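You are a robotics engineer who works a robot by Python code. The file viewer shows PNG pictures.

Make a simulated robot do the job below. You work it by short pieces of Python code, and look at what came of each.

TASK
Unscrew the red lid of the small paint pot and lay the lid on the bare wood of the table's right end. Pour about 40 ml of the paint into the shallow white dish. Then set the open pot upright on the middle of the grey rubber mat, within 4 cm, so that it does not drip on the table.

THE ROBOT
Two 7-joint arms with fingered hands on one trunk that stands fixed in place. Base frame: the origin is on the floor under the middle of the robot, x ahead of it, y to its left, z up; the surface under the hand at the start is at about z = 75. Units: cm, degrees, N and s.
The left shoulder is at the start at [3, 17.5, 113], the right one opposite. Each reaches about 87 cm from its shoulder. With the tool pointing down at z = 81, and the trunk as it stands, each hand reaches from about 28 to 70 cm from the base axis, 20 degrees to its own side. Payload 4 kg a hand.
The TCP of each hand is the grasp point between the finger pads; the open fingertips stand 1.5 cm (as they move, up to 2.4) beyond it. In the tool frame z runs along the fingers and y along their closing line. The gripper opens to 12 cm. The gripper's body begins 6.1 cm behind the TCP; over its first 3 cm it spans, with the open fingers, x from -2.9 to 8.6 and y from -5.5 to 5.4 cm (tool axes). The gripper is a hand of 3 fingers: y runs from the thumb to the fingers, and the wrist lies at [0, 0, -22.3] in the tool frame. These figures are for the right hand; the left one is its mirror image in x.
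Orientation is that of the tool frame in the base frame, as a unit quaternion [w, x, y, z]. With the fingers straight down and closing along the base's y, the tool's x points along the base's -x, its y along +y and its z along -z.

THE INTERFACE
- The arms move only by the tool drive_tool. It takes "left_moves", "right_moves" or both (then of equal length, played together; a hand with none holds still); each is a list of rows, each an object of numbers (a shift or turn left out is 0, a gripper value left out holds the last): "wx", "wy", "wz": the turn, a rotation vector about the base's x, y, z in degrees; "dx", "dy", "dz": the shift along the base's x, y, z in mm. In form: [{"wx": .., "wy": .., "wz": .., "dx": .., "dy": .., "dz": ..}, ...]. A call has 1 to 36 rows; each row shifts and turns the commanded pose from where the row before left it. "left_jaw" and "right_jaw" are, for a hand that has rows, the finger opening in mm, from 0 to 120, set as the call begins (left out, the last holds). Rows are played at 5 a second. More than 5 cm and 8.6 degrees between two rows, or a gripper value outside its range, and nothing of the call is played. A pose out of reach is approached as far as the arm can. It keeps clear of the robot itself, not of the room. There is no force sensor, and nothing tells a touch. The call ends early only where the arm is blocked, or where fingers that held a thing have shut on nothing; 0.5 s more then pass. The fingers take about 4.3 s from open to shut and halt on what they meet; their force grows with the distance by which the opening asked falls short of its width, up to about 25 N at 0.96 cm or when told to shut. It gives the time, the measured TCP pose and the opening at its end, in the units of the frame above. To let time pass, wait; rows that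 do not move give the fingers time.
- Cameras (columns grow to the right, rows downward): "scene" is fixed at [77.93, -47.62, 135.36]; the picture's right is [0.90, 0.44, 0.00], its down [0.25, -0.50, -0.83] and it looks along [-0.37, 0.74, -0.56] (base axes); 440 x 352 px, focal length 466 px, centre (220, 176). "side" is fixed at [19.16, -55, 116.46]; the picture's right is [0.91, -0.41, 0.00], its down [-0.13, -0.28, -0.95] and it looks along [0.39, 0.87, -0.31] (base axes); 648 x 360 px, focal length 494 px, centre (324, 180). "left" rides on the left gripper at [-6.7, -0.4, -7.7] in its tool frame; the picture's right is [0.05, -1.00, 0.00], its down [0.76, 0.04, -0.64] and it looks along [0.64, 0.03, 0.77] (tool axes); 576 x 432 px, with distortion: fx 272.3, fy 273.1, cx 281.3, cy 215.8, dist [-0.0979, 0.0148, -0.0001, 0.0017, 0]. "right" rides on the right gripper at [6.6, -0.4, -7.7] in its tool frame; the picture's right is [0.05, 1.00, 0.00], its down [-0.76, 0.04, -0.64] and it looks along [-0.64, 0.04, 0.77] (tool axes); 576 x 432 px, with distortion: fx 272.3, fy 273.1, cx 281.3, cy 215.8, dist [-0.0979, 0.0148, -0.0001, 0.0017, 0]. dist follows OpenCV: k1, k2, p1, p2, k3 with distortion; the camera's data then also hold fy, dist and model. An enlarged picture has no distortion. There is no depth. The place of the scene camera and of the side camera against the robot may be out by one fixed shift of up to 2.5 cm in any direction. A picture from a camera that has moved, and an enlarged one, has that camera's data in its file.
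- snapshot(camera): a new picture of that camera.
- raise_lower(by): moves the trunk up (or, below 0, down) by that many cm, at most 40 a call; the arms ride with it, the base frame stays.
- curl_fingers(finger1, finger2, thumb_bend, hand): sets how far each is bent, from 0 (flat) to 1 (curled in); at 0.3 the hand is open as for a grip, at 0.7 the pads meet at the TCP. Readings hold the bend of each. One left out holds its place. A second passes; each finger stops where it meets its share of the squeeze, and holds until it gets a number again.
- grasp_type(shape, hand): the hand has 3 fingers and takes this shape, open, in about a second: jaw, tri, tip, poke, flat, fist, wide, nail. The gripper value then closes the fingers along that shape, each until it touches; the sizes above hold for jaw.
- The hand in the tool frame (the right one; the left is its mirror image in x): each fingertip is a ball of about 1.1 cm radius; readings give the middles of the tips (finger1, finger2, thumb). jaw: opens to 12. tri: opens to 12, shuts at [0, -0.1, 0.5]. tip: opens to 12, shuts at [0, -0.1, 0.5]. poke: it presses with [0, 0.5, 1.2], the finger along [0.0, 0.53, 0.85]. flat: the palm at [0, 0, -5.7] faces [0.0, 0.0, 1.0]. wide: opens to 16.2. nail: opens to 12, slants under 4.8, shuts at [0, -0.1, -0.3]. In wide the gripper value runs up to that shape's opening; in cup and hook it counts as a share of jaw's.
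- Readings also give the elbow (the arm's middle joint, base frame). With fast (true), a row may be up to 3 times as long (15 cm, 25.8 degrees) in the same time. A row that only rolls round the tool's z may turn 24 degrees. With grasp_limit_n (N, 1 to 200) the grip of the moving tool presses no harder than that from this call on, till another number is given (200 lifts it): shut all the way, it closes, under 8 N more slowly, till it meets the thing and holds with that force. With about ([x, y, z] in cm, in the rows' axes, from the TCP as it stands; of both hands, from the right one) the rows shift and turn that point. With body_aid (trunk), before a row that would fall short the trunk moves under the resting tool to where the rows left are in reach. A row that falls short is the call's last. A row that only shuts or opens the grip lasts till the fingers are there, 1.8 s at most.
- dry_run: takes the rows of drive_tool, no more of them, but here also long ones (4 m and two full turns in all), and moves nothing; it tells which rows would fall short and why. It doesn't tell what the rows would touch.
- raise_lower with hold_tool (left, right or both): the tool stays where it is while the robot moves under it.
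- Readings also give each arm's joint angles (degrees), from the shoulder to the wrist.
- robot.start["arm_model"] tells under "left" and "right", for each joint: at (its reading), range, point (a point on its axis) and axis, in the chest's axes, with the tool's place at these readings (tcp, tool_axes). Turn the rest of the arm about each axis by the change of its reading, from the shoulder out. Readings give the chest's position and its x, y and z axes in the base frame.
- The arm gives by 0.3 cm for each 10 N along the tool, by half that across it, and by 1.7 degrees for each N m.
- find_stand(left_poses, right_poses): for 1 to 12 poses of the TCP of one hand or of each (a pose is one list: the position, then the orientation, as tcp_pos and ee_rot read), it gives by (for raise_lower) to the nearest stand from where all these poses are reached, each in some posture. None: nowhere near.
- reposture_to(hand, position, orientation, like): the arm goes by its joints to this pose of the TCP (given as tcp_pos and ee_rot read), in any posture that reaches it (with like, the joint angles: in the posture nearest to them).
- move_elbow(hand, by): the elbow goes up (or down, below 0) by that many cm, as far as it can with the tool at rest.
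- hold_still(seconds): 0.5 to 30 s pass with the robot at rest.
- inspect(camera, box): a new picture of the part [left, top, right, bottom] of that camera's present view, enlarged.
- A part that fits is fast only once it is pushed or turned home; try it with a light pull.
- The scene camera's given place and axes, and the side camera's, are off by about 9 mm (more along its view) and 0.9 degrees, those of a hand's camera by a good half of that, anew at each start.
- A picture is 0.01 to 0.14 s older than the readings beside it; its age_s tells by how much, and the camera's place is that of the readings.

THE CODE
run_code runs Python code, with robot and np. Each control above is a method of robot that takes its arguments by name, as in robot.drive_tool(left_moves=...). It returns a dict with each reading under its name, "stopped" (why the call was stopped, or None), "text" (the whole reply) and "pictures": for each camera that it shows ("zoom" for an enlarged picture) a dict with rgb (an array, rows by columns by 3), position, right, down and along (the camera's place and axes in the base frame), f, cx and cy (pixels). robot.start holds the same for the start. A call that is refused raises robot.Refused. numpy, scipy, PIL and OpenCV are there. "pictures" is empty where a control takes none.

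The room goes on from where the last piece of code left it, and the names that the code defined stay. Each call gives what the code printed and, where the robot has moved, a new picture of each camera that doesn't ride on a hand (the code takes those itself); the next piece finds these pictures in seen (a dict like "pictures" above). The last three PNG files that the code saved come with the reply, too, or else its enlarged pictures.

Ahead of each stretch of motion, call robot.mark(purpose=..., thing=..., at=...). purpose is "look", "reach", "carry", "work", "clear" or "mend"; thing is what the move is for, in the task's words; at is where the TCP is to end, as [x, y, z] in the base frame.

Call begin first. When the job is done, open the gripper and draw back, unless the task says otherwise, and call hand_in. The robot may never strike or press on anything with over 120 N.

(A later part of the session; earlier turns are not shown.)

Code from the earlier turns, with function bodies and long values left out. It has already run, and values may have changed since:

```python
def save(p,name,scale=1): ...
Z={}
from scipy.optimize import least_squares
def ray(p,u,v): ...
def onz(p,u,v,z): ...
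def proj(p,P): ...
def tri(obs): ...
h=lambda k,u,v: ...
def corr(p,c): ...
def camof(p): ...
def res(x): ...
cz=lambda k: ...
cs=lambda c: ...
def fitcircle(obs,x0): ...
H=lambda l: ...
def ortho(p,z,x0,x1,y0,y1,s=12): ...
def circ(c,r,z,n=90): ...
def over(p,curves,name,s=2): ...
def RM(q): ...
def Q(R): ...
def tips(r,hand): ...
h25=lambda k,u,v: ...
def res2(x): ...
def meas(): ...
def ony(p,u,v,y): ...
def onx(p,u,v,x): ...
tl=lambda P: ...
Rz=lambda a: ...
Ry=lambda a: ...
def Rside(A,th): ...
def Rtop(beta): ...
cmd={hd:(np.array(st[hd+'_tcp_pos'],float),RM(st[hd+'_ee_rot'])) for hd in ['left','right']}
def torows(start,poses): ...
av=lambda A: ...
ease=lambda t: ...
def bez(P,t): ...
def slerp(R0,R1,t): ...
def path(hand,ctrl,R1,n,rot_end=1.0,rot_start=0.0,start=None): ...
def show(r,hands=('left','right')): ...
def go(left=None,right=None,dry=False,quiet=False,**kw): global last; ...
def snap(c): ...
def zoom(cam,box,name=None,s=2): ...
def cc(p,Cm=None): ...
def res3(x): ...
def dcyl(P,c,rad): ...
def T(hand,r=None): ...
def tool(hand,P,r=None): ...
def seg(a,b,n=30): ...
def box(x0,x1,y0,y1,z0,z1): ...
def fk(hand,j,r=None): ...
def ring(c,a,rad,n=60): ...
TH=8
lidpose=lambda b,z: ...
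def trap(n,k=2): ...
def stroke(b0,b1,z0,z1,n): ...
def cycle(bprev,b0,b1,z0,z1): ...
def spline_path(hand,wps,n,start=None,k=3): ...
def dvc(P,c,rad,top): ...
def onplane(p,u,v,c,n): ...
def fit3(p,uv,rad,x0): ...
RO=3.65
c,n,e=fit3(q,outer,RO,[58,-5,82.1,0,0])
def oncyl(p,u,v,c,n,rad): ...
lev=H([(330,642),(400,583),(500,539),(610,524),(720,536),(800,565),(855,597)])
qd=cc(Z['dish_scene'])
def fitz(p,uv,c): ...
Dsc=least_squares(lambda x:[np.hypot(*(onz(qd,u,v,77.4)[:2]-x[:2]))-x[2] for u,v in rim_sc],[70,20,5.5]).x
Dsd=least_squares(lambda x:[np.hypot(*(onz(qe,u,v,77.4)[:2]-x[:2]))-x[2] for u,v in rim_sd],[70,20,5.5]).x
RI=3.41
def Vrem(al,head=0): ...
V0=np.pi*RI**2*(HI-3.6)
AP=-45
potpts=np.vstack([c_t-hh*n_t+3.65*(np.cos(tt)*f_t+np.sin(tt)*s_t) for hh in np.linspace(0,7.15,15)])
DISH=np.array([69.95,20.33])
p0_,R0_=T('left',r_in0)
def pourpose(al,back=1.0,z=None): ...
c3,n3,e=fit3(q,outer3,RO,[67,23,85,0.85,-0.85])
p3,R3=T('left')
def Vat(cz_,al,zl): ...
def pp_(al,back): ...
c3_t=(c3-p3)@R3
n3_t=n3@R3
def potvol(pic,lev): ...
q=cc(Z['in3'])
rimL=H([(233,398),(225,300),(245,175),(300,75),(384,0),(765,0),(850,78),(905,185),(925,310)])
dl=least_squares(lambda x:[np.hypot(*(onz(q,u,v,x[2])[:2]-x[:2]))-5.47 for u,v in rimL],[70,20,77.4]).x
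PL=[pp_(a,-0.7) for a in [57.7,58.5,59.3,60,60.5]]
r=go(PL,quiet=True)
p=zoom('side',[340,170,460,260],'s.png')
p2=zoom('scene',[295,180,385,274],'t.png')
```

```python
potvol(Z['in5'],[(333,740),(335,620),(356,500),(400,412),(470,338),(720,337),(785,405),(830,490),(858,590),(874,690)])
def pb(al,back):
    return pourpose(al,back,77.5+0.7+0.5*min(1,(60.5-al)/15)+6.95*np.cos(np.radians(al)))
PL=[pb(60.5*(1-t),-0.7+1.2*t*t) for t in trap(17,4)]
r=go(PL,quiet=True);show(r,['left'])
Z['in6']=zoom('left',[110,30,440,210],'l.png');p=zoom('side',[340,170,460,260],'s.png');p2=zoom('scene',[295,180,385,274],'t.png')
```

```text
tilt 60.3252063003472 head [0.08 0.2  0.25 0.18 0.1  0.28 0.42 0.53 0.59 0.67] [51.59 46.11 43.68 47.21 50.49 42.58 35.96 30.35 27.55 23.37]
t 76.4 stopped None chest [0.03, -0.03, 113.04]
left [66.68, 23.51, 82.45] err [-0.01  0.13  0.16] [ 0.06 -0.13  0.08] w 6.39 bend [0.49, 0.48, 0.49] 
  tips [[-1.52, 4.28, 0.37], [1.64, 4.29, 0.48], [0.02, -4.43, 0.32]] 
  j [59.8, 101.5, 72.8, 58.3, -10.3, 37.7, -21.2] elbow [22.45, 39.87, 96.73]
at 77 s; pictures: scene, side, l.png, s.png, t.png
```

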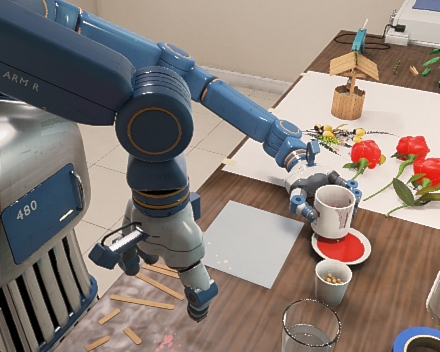

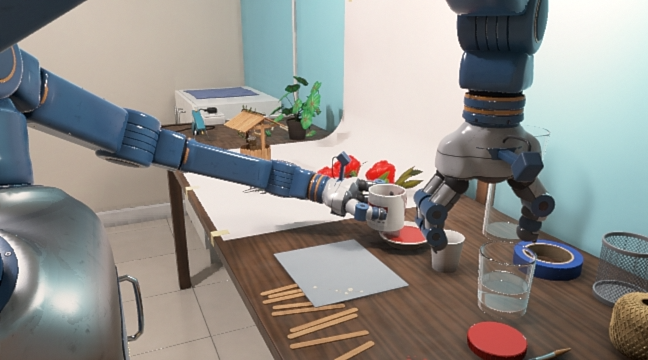

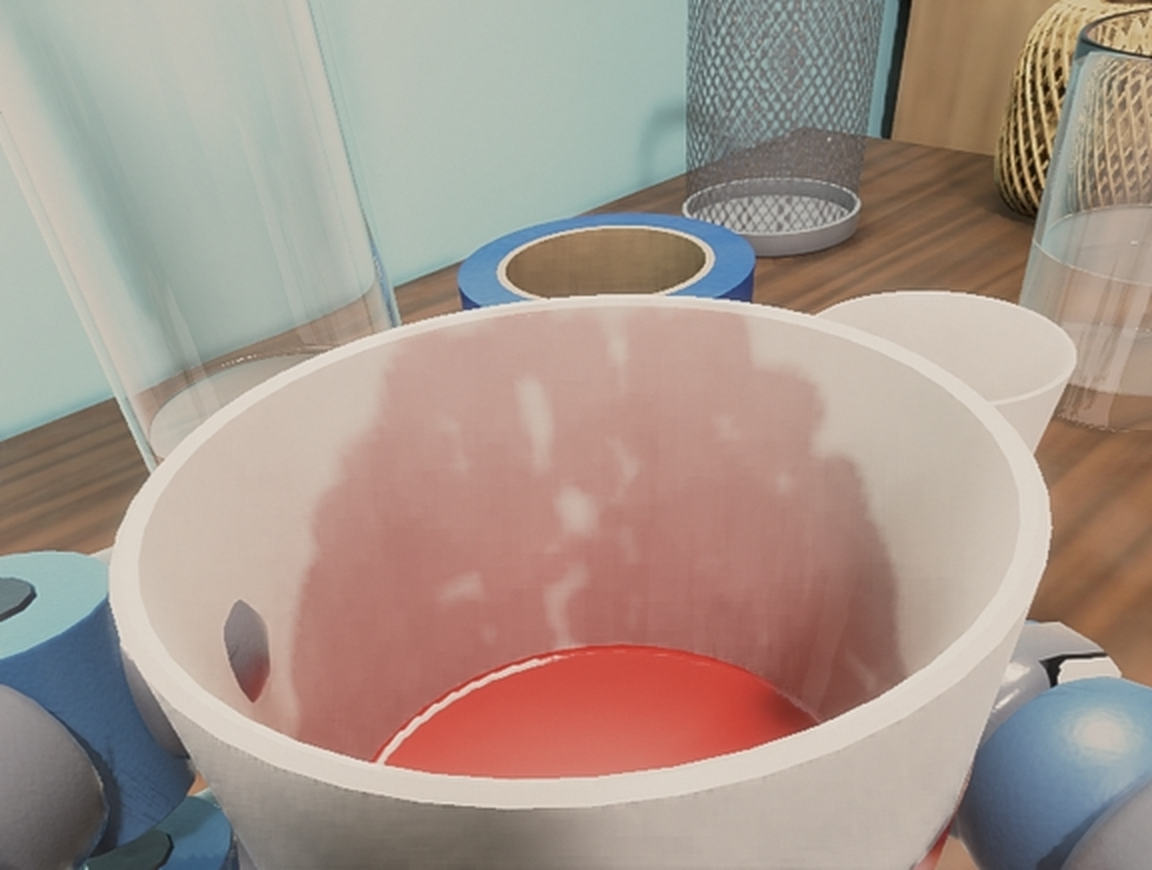

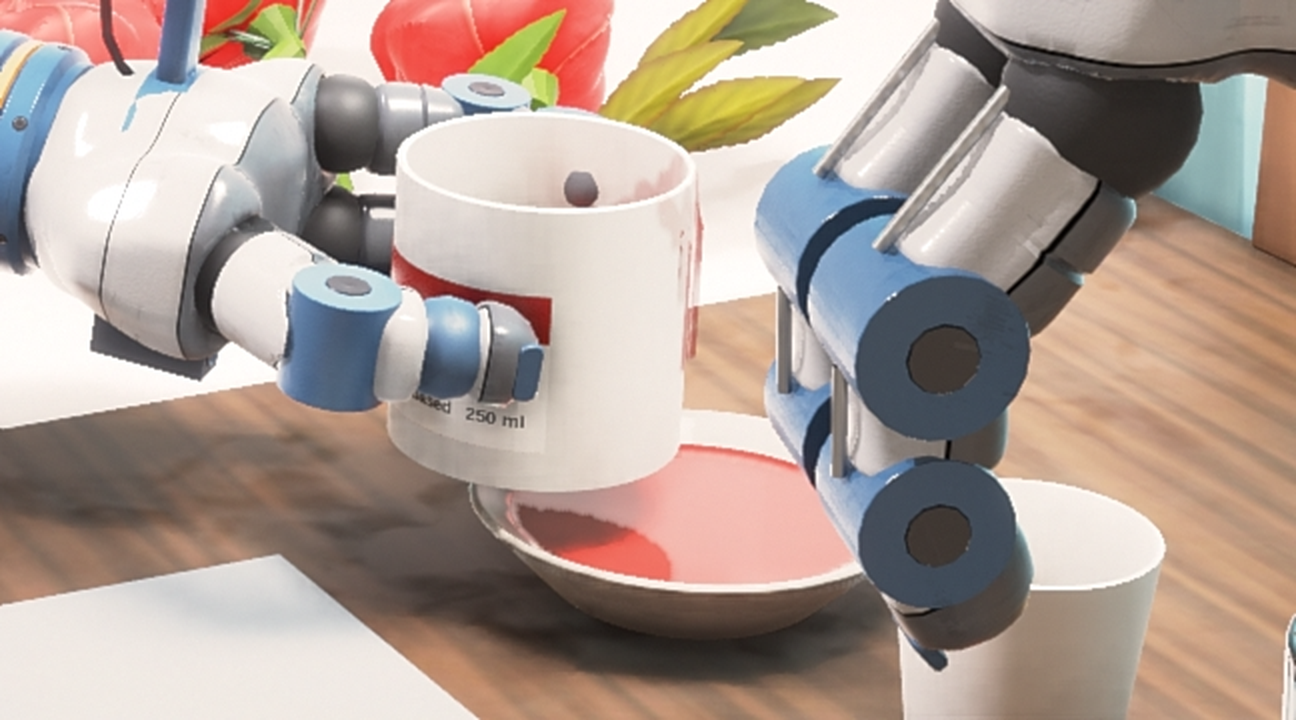

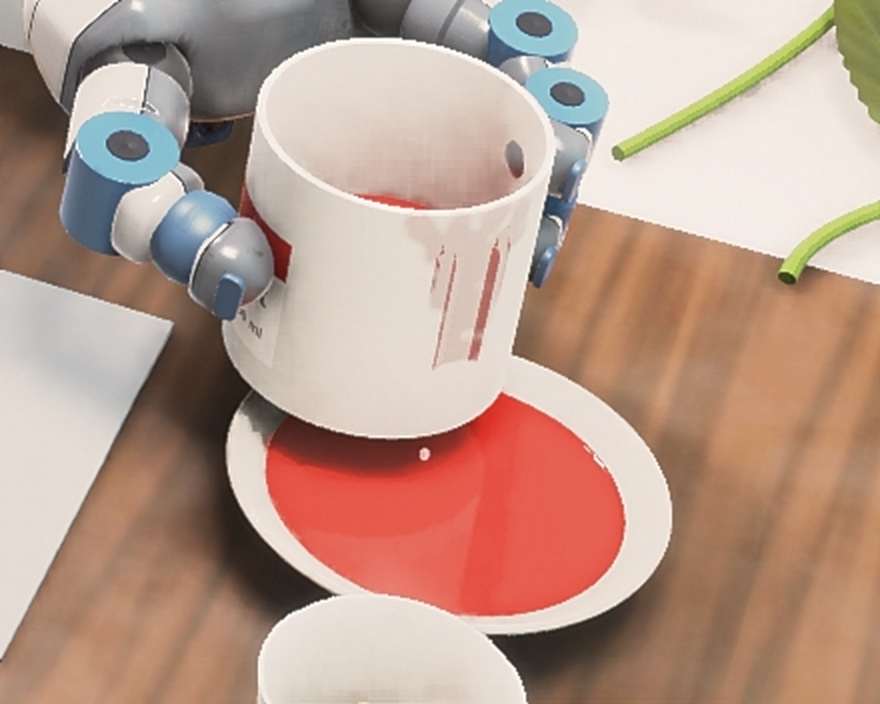

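```python
q=cc(Z['in6'])
outer6=H([(110,585),(135,498),(233,400),(400,326),(620,293),(750,303),(923,356),(1000,418),(1053,525),(1022,625),(900,727),(720,793),(560,808),(400,796),(250,750),(150,677)])
c6,n6,e=fit3(q,outer6,RO,[67,23,85.5,0,0]);print(c6,n6,e)
lev6=H([(378,755),(420,713),(490,671),(560,650),(630,645),(700,654),(760,678),(812,714)])
d6=np.array([(oncyl(q,u,v,c6,n6,RI)-c6)[2] for u,v in lev6]);d0=np.array([(oncyl(cc(Z['in0']),u,v,c,n,RI)-c)[2] for u,v in lev]);print(d6,d0,'poured',(d0.mean()-d6.mean())*np.pi*RI**2)
a,e=fitz(cc(p2),H([(266,470),(274,437),(510,397),(580,438),(625,520),(595,583),(500,616),(370,588),(295,532)]),Dsc[:2]);print('scene',a,e)
b,e=fitz(cc(p),H([(512,510),(680,446),(750,452),(800,467),(540,548)]),Dsd[:2]);print('side',b,e)
for zf,rf in [(75.9,3.0),(75.75,3.05),(75.6,3.1)]: print(zf,np.pi*(a[0]-zf)/3*(rf*rf+rf*a[1]+a[1]**2))
qs=cc(p2)
rs=H([(257,100),(290,58),(380,38),(480,62),(540,112),(554,155),(520,203),(440,217),(340,195),(275,148)])
s=least_squares(lambda x:[np.hypot(*(onz(qs,u,v,c6[2])[:2]-x[:2]))-x[2] for u,v in rs],[67,23,3.6]).x;print(s)
print([round(float(oncyl(qs,u,v,np.r_[s[:2],c6[2]],np.array([0,0,1.]),s[2]-0.22)[2]-c6[2]),2) for u,v in H([(360,194),(395,197),(425,207)])])
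```

```text
[67.04 23.08 85.82] [-0.01 -0.01  1.  ] 0.043984260025125455
[-4.88 -4.86 -4.83 -4.81 -4.82 -4.81 -4.86 -4.91] [-3.64 -3.6  -3.57 -3.58 -3.6  -3.6  -3.56] poured 45.791501137443795
scene [76.97  4.38] 0.06611860728832486
side [76.88  4.4 ] 0.06490923278864535
75.9 46.34281746697573
75.75 53.492366069378775
75.6 60.81285858701849
[67.06 22.73  3.6 ]
[-4.74, -4.7, -4.76]
at 77 s; pictures: none, as the robot has not moved
```

```python
MAT=np.array([52.97,16.0])
pT,RT=T('left');print((c6-pT)@RT,(c3-p3)@R3,(c-p0_)@R0_)
offc=np.r_[np.array([67.05,22.95])-pT[:2],0]
gM=np.r_[MAT,78.95]-offc;Rm=Rside(AP,TH)
p0=cmd['left'][0]
PL=spline_path('left',[(p0+(gM-p0)*[.35,.35,0]+[0,0,0.3],Rm),(p0+(gM-p0)*[.8,.8,0]+[0,0,-0.4],Rm),(gM+[0.2,0.1,1.2],Rm),(gM,Rm)],18,k=5)
r=go(PL,dry=True)
robot.mark(purpose='carry',thing='open paint pot onto the grey rubber mat',at=[float(x) for x in gM])
r=go(PL,quiet=True);show(r,['left'])
Z['in7']=zoom('left',[110,30,440,210],'l.png');p=zoom('side',[280,205,400,290],'s.png');p2=zoom('scene',[185,180,310,295],'t.png')
```

```text
[-3.41 -0.04  0.09] [-3.22  0.18  0.02] [-4.12  0.15 -0.08]
left_moves max 14.154606889782341 0.0
every row is in reach
left fingertips at the last pose, as now bent (base frame): [[56.1, 19.2, 80.5], [55.8, 19.4, 77.4], [49.7, 13.3, 79.0]]
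t 81.3 stopped None chest [0.0, -0.02, 113.04]
left [52.56, 16.45, 79.14] err [-0.04 -0.11  0.19] [-0.05 -0.17 -0.03] w 6.39 bend [0.49, 0.48, 0.49] 
  tips [[-1.52, 4.28, 0.37], [1.64, 4.29, 0.48], [0.02, -4.43, 0.32]] 
  j [82.8, 104.9, 62.7, 96.1, -14.9, 18.5, -27.5] elbow [10.36, 42.91, 92.73]
at 81 s; pictures: scene, side, l.png, s.png, t.png
```

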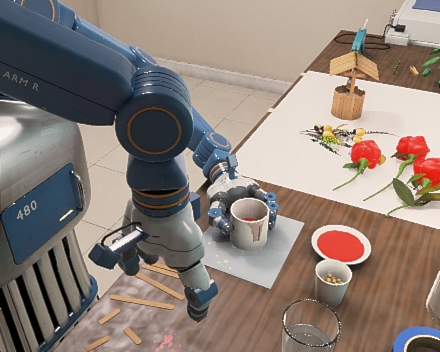

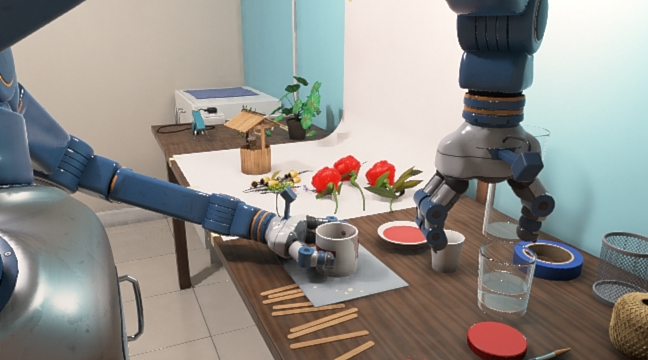

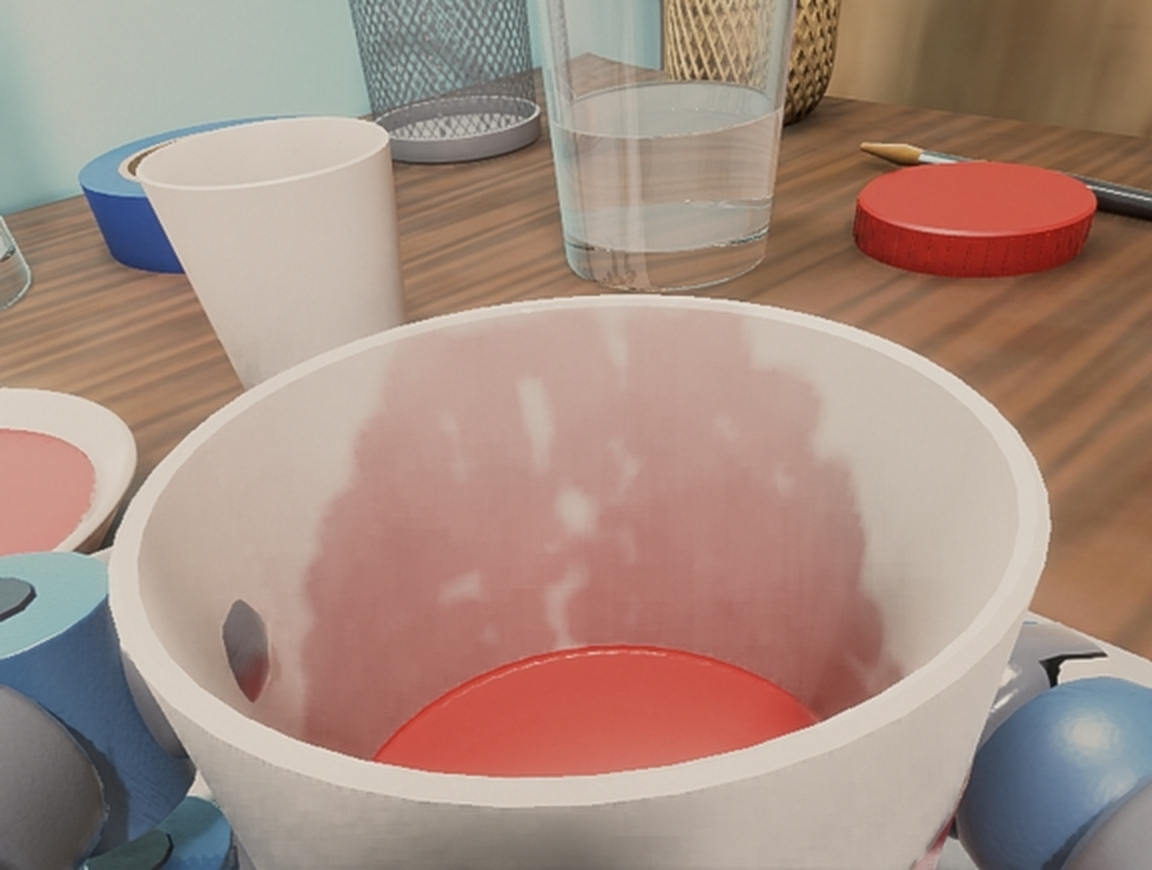

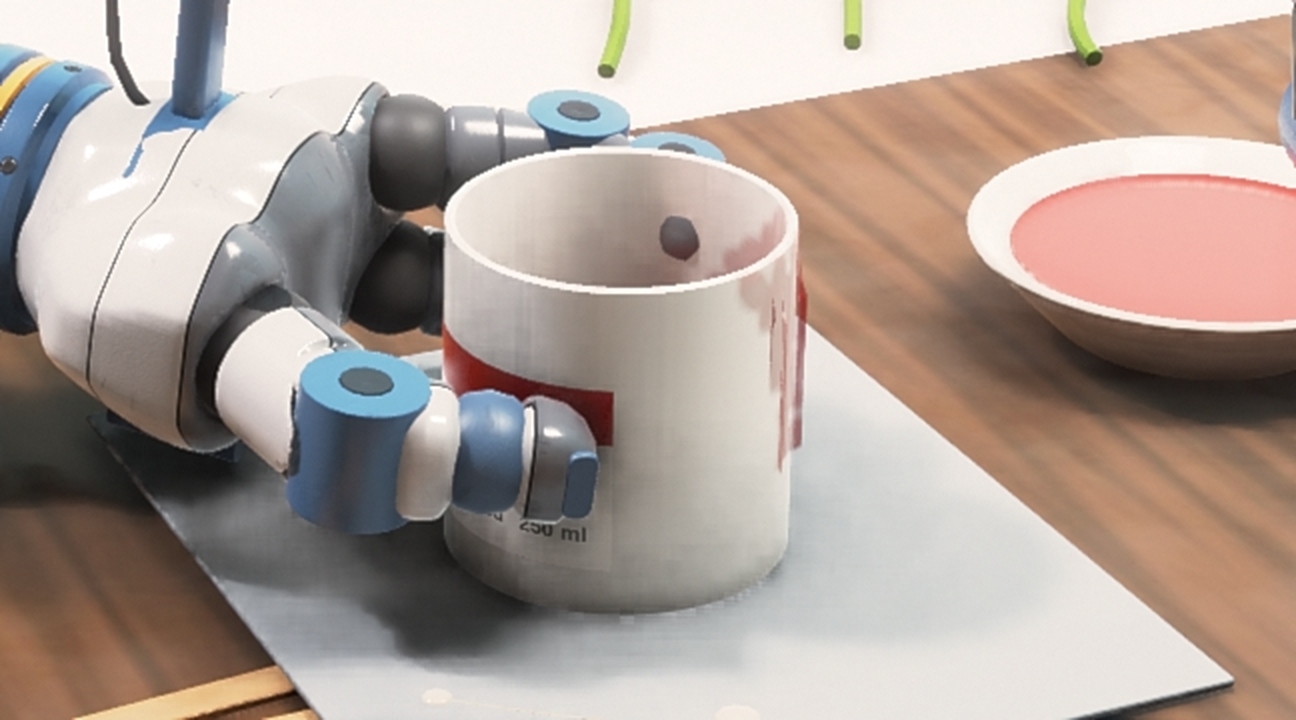

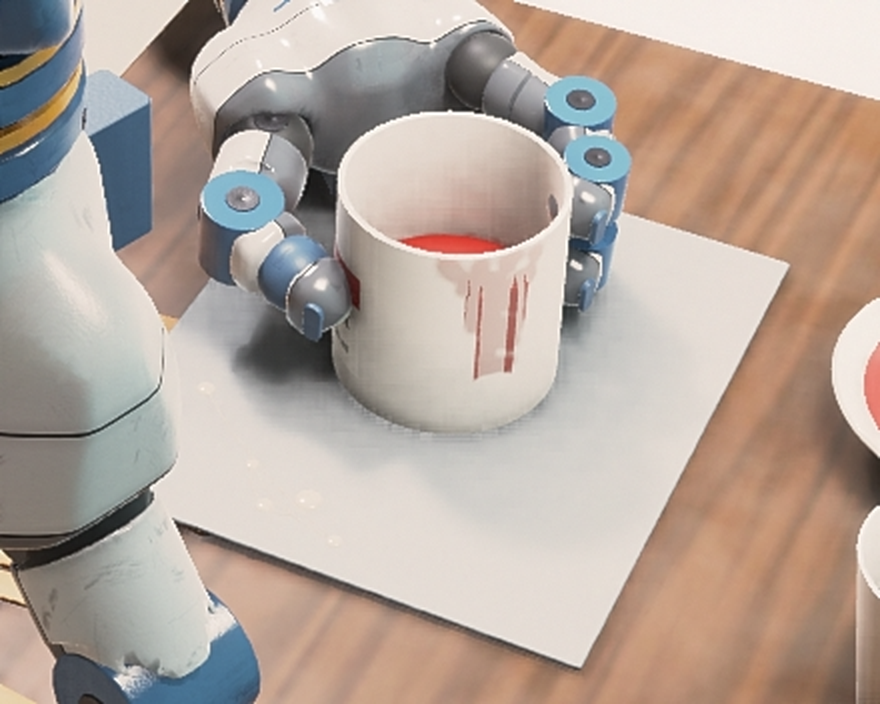

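```python
print(fitcircle([(cc(p),H([(444,220),(490,171),(610,148),(740,170),(799,222),(750,274),(630,294),(500,274)])),(cc(p2),H([(337,180),(370,131),(450,111),(535,135),(572,190),(535,245),(455,260),(370,234)]))],[53,16,82.4,3.6]))
r=go([(gM-[0,0,0.2],Rm)],quiet=True);show(r,['left'])
robot.mark(purpose='clear',thing='open paint pot',at=[44.5,25,92])
r=go([cmd['left']],left_jaw=100,quiet=True);show(r,['left'])
pl=snap('left');save(pl,'l.png',2);p=zoom('side',[280,205,400,290],'s.png')
```

```text
(array([52.97, 16.25, 82.41,  3.64]), np.float64(0.07051715871123587))
t 81.7 stopped None chest [-0.02, -0.03, 113.05]
left [52.8, 16.58, 78.99] err [0.2  0.02 0.24] [-0.02 -0.1   0.01] w 6.39 bend [0.48, 0.48, 0.49] 
  tips [[-1.56, 4.28, 0.34], [1.53, 4.33, 0.49], [0.0, -4.29, 0.28]] 
  j [82.8, 105.0, 62.8, 95.9, -14.9, 18.6, -27.6] elbow [10.03, 43.51, 93.01]
t 83.2 stopped None chest [0.01, -0.03, 113.04]
left [52.49, 16.49, 79.0] err [-0.11 -0.07  0.25] [ 0.02 -0.19 -0.11] w 9.93 bend [0.37, 0.37, 0.37] 
  tips [[-1.57, 6.01, 0.56], [1.48, 6.03, 0.47], [-0.06, -6.11, 0.34]] 
  j [82.9, 105.2, 62.6, 95.8, -15.1, 18.6, -27.8] elbow [10.15, 43.24, 92.98]
at 83 s; pictures: scene, side, l.png, s.png
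```

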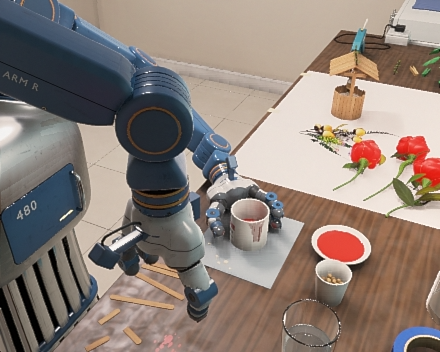

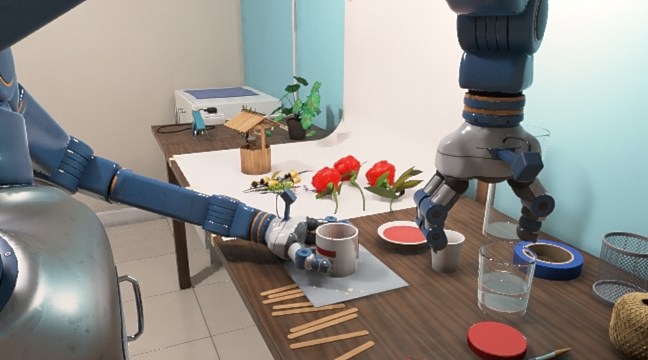

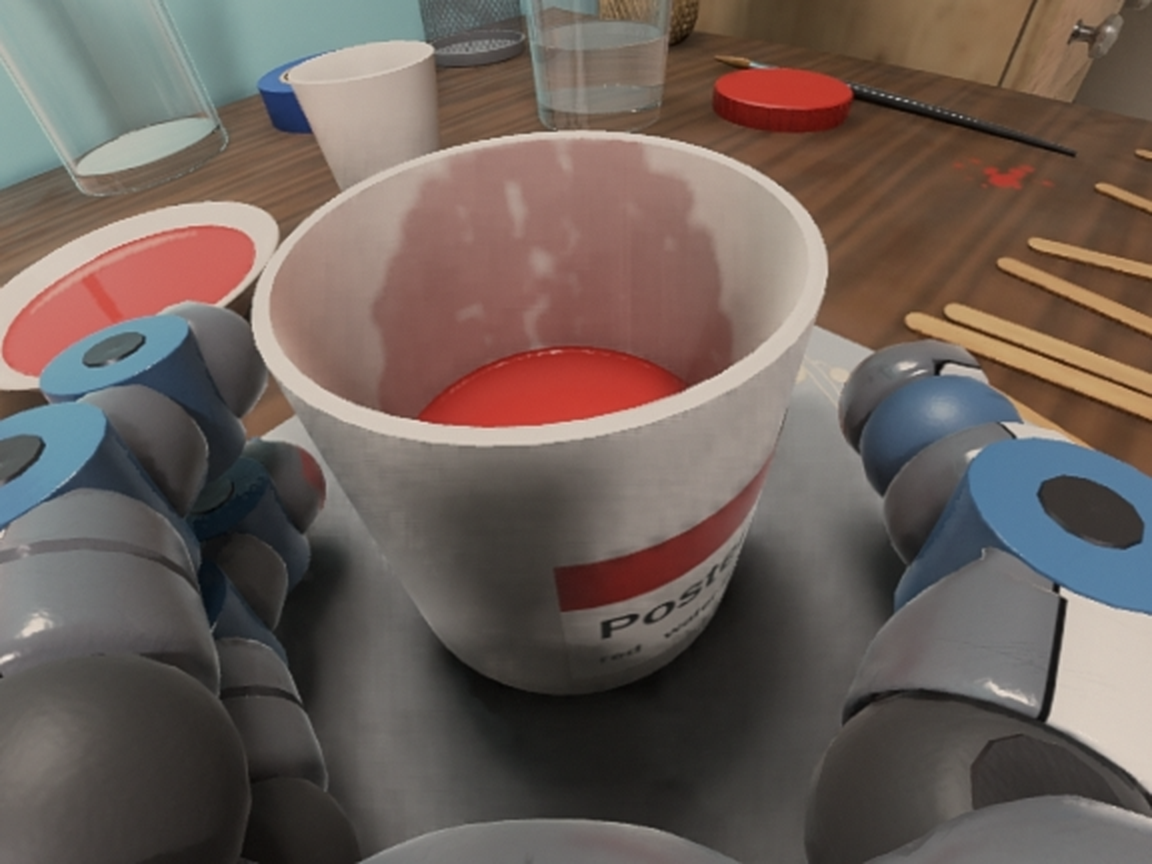

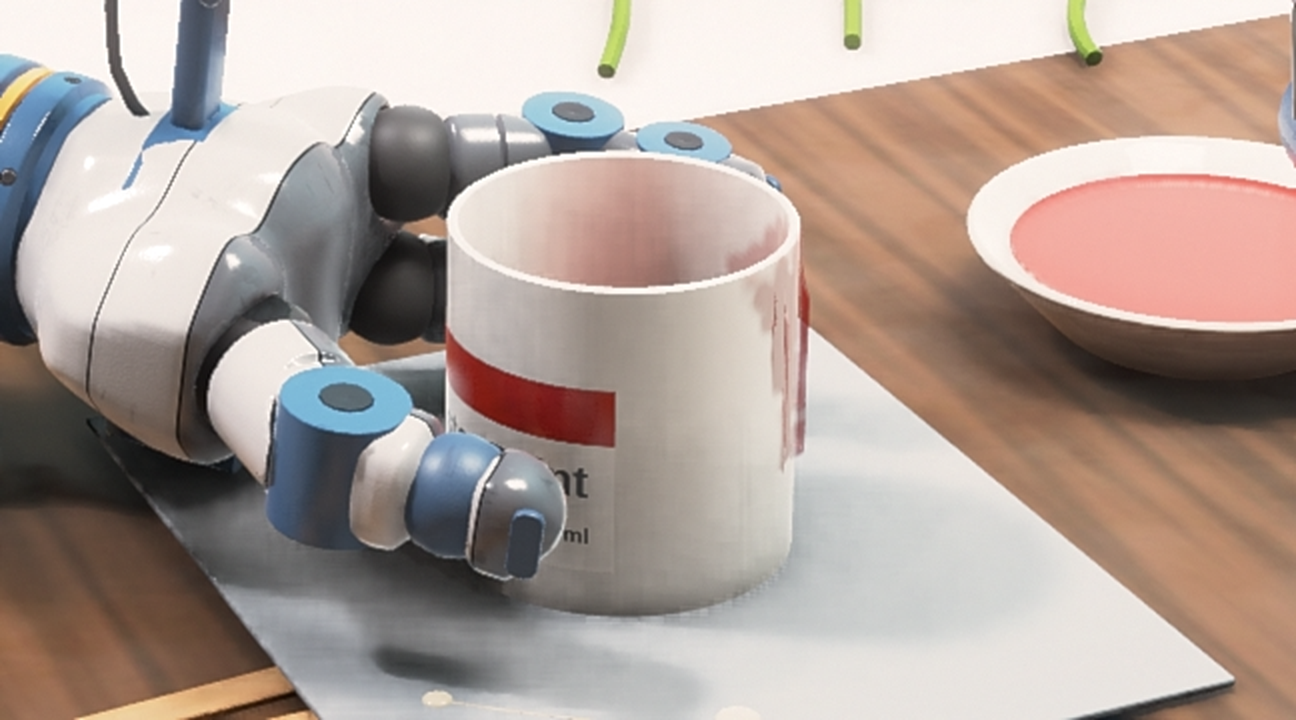

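```python
p0=cmd['left'][0];pe=p0-9*av(AP)+[0,0,13]
PL=path('left',[p0-7*av(AP)+[0,0,4],pe],Rside(AP,25),13,rot_start=0.25)
r=go(PL,dry=True)
if 'every row is in reach' in r['text']:
    robot.mark(purpose='clear',thing='open paint pot',at=[float(x) for x in pe])
    r=go(PL)
p=zoom('side',[250,190,580,360],'s.png');p2=zoom('scene',[185,180,385,320],'t.png');pl=snap('left');save(pl,'l.png',2)
```

```text
left_moves max 18.2079255353346 2.590738212039987
every row is in reach
left fingertips at the last pose, as now bent (base frame): [[51.2, 26.4, 93.0], [50.3, 27.3, 90.3], [42.0, 18.4, 91.8]]
t 86.2 stopped None chest [0.0, -0.03, 113.04]
left [46.16, 22.97, 91.99] err [-0.08  0.05  0.24] [-0.08 -0.39 -0.01] w 9.96 bend [0.37, 0.37, 0.37] 
  tips [[-1.57, 6.01, 0.56], [1.48, 6.1, 0.49], [-0.06, -6.11, 0.34]] 
  j [87.6, 63.4, 62.7, 123.2, -4.4, 8.2, -9.1] elbow [7.49, 50.42, 115.38]
right [55.13, -15.9, 95.04] err [0.13 0.1  0.04] [-0.16  0.03  0.21] w 8.12 bend [0.42, 0.43, 0.43] 
  tips [[1.46, 5.22, 0.4], [-1.49, 5.17, 0.39], [-0.1, -5.23, 0.32]] 
  j [12.3, 48.4, 24.5, 84.2, -45.0, 61.2, -129.0] elbow [29.78, -28.24, 130.13]
at 86 s; pictures: scene, side, s.png, t.png, l.png
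```

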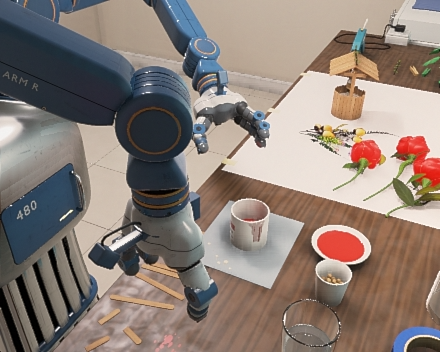

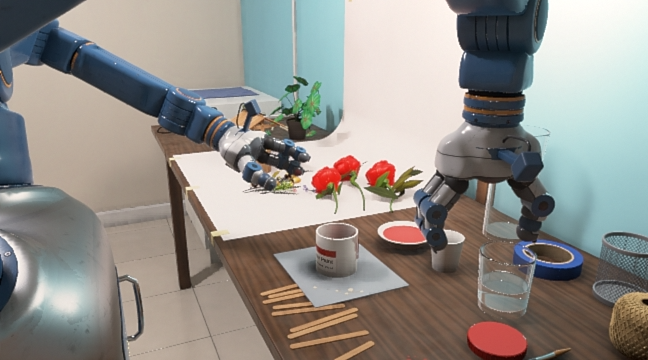

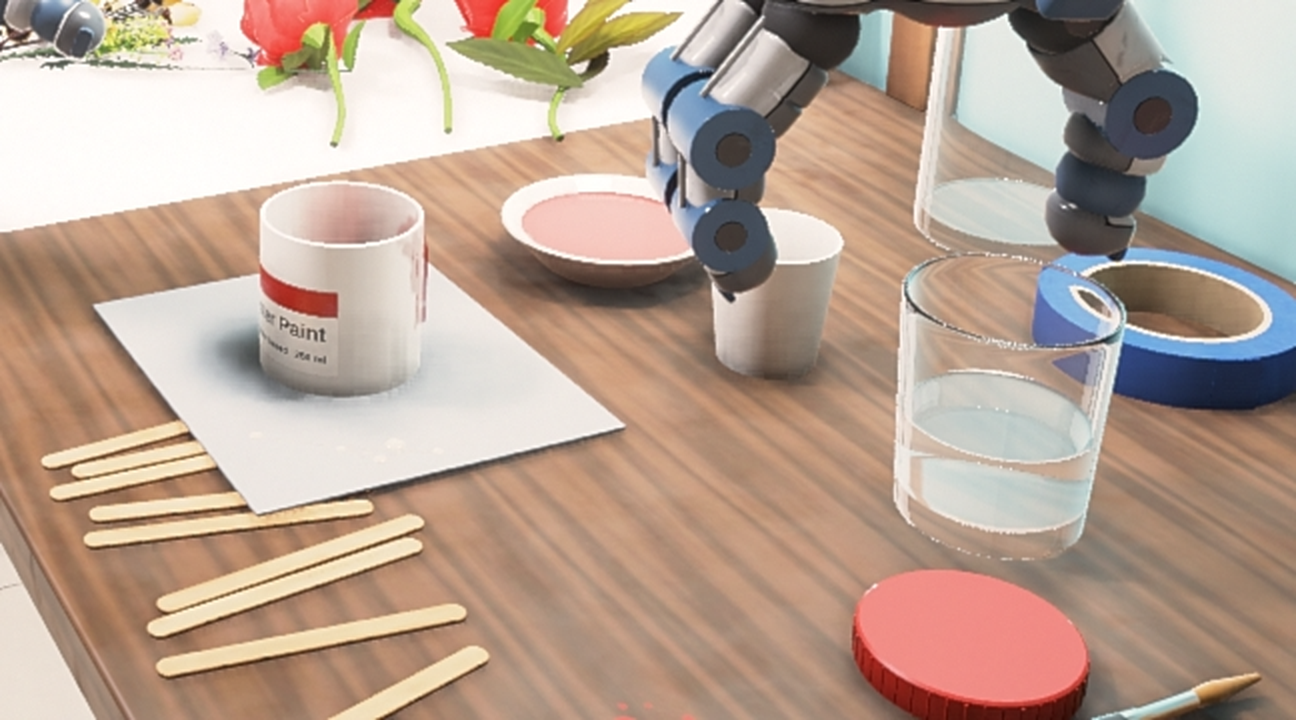

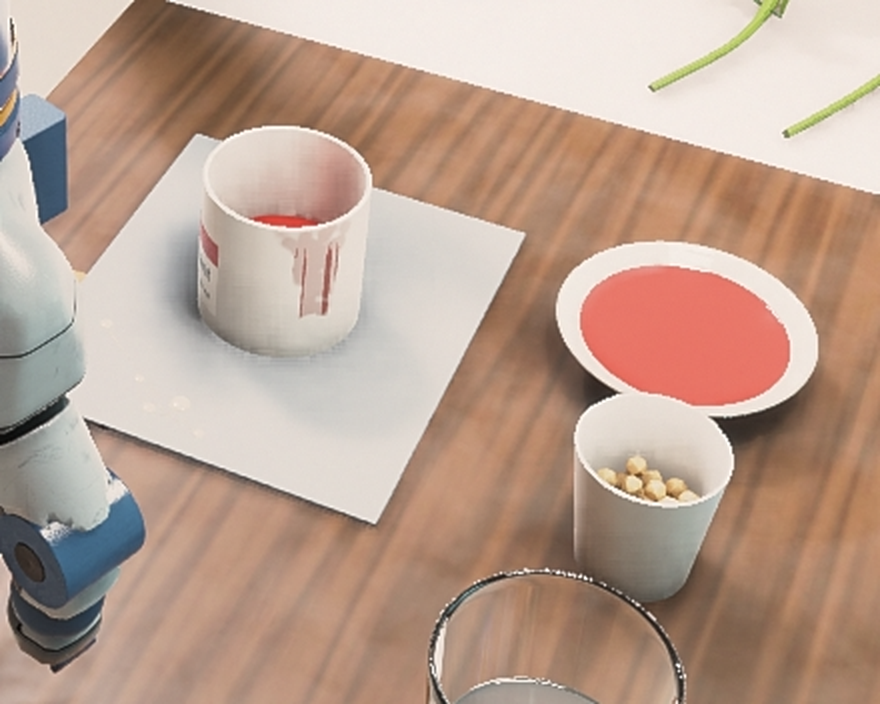

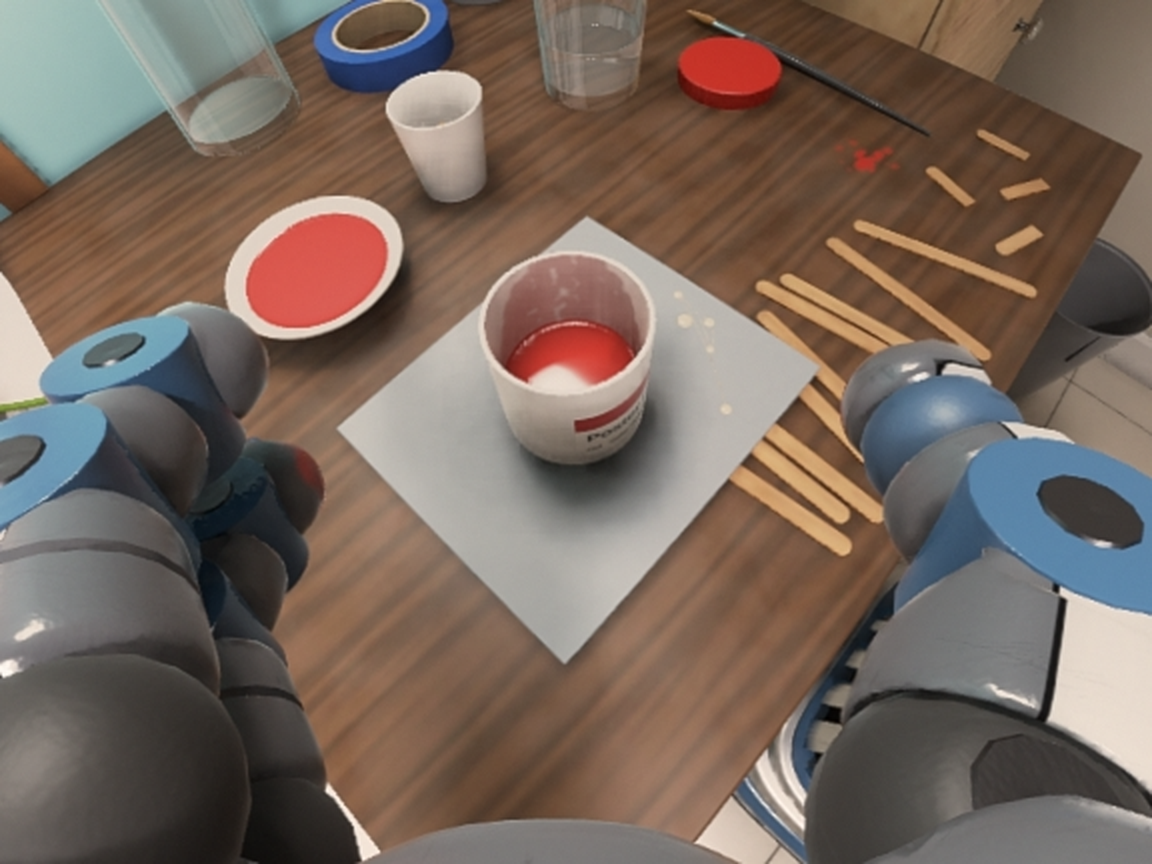

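Request:
hand_in()

```text
Handed in.
```

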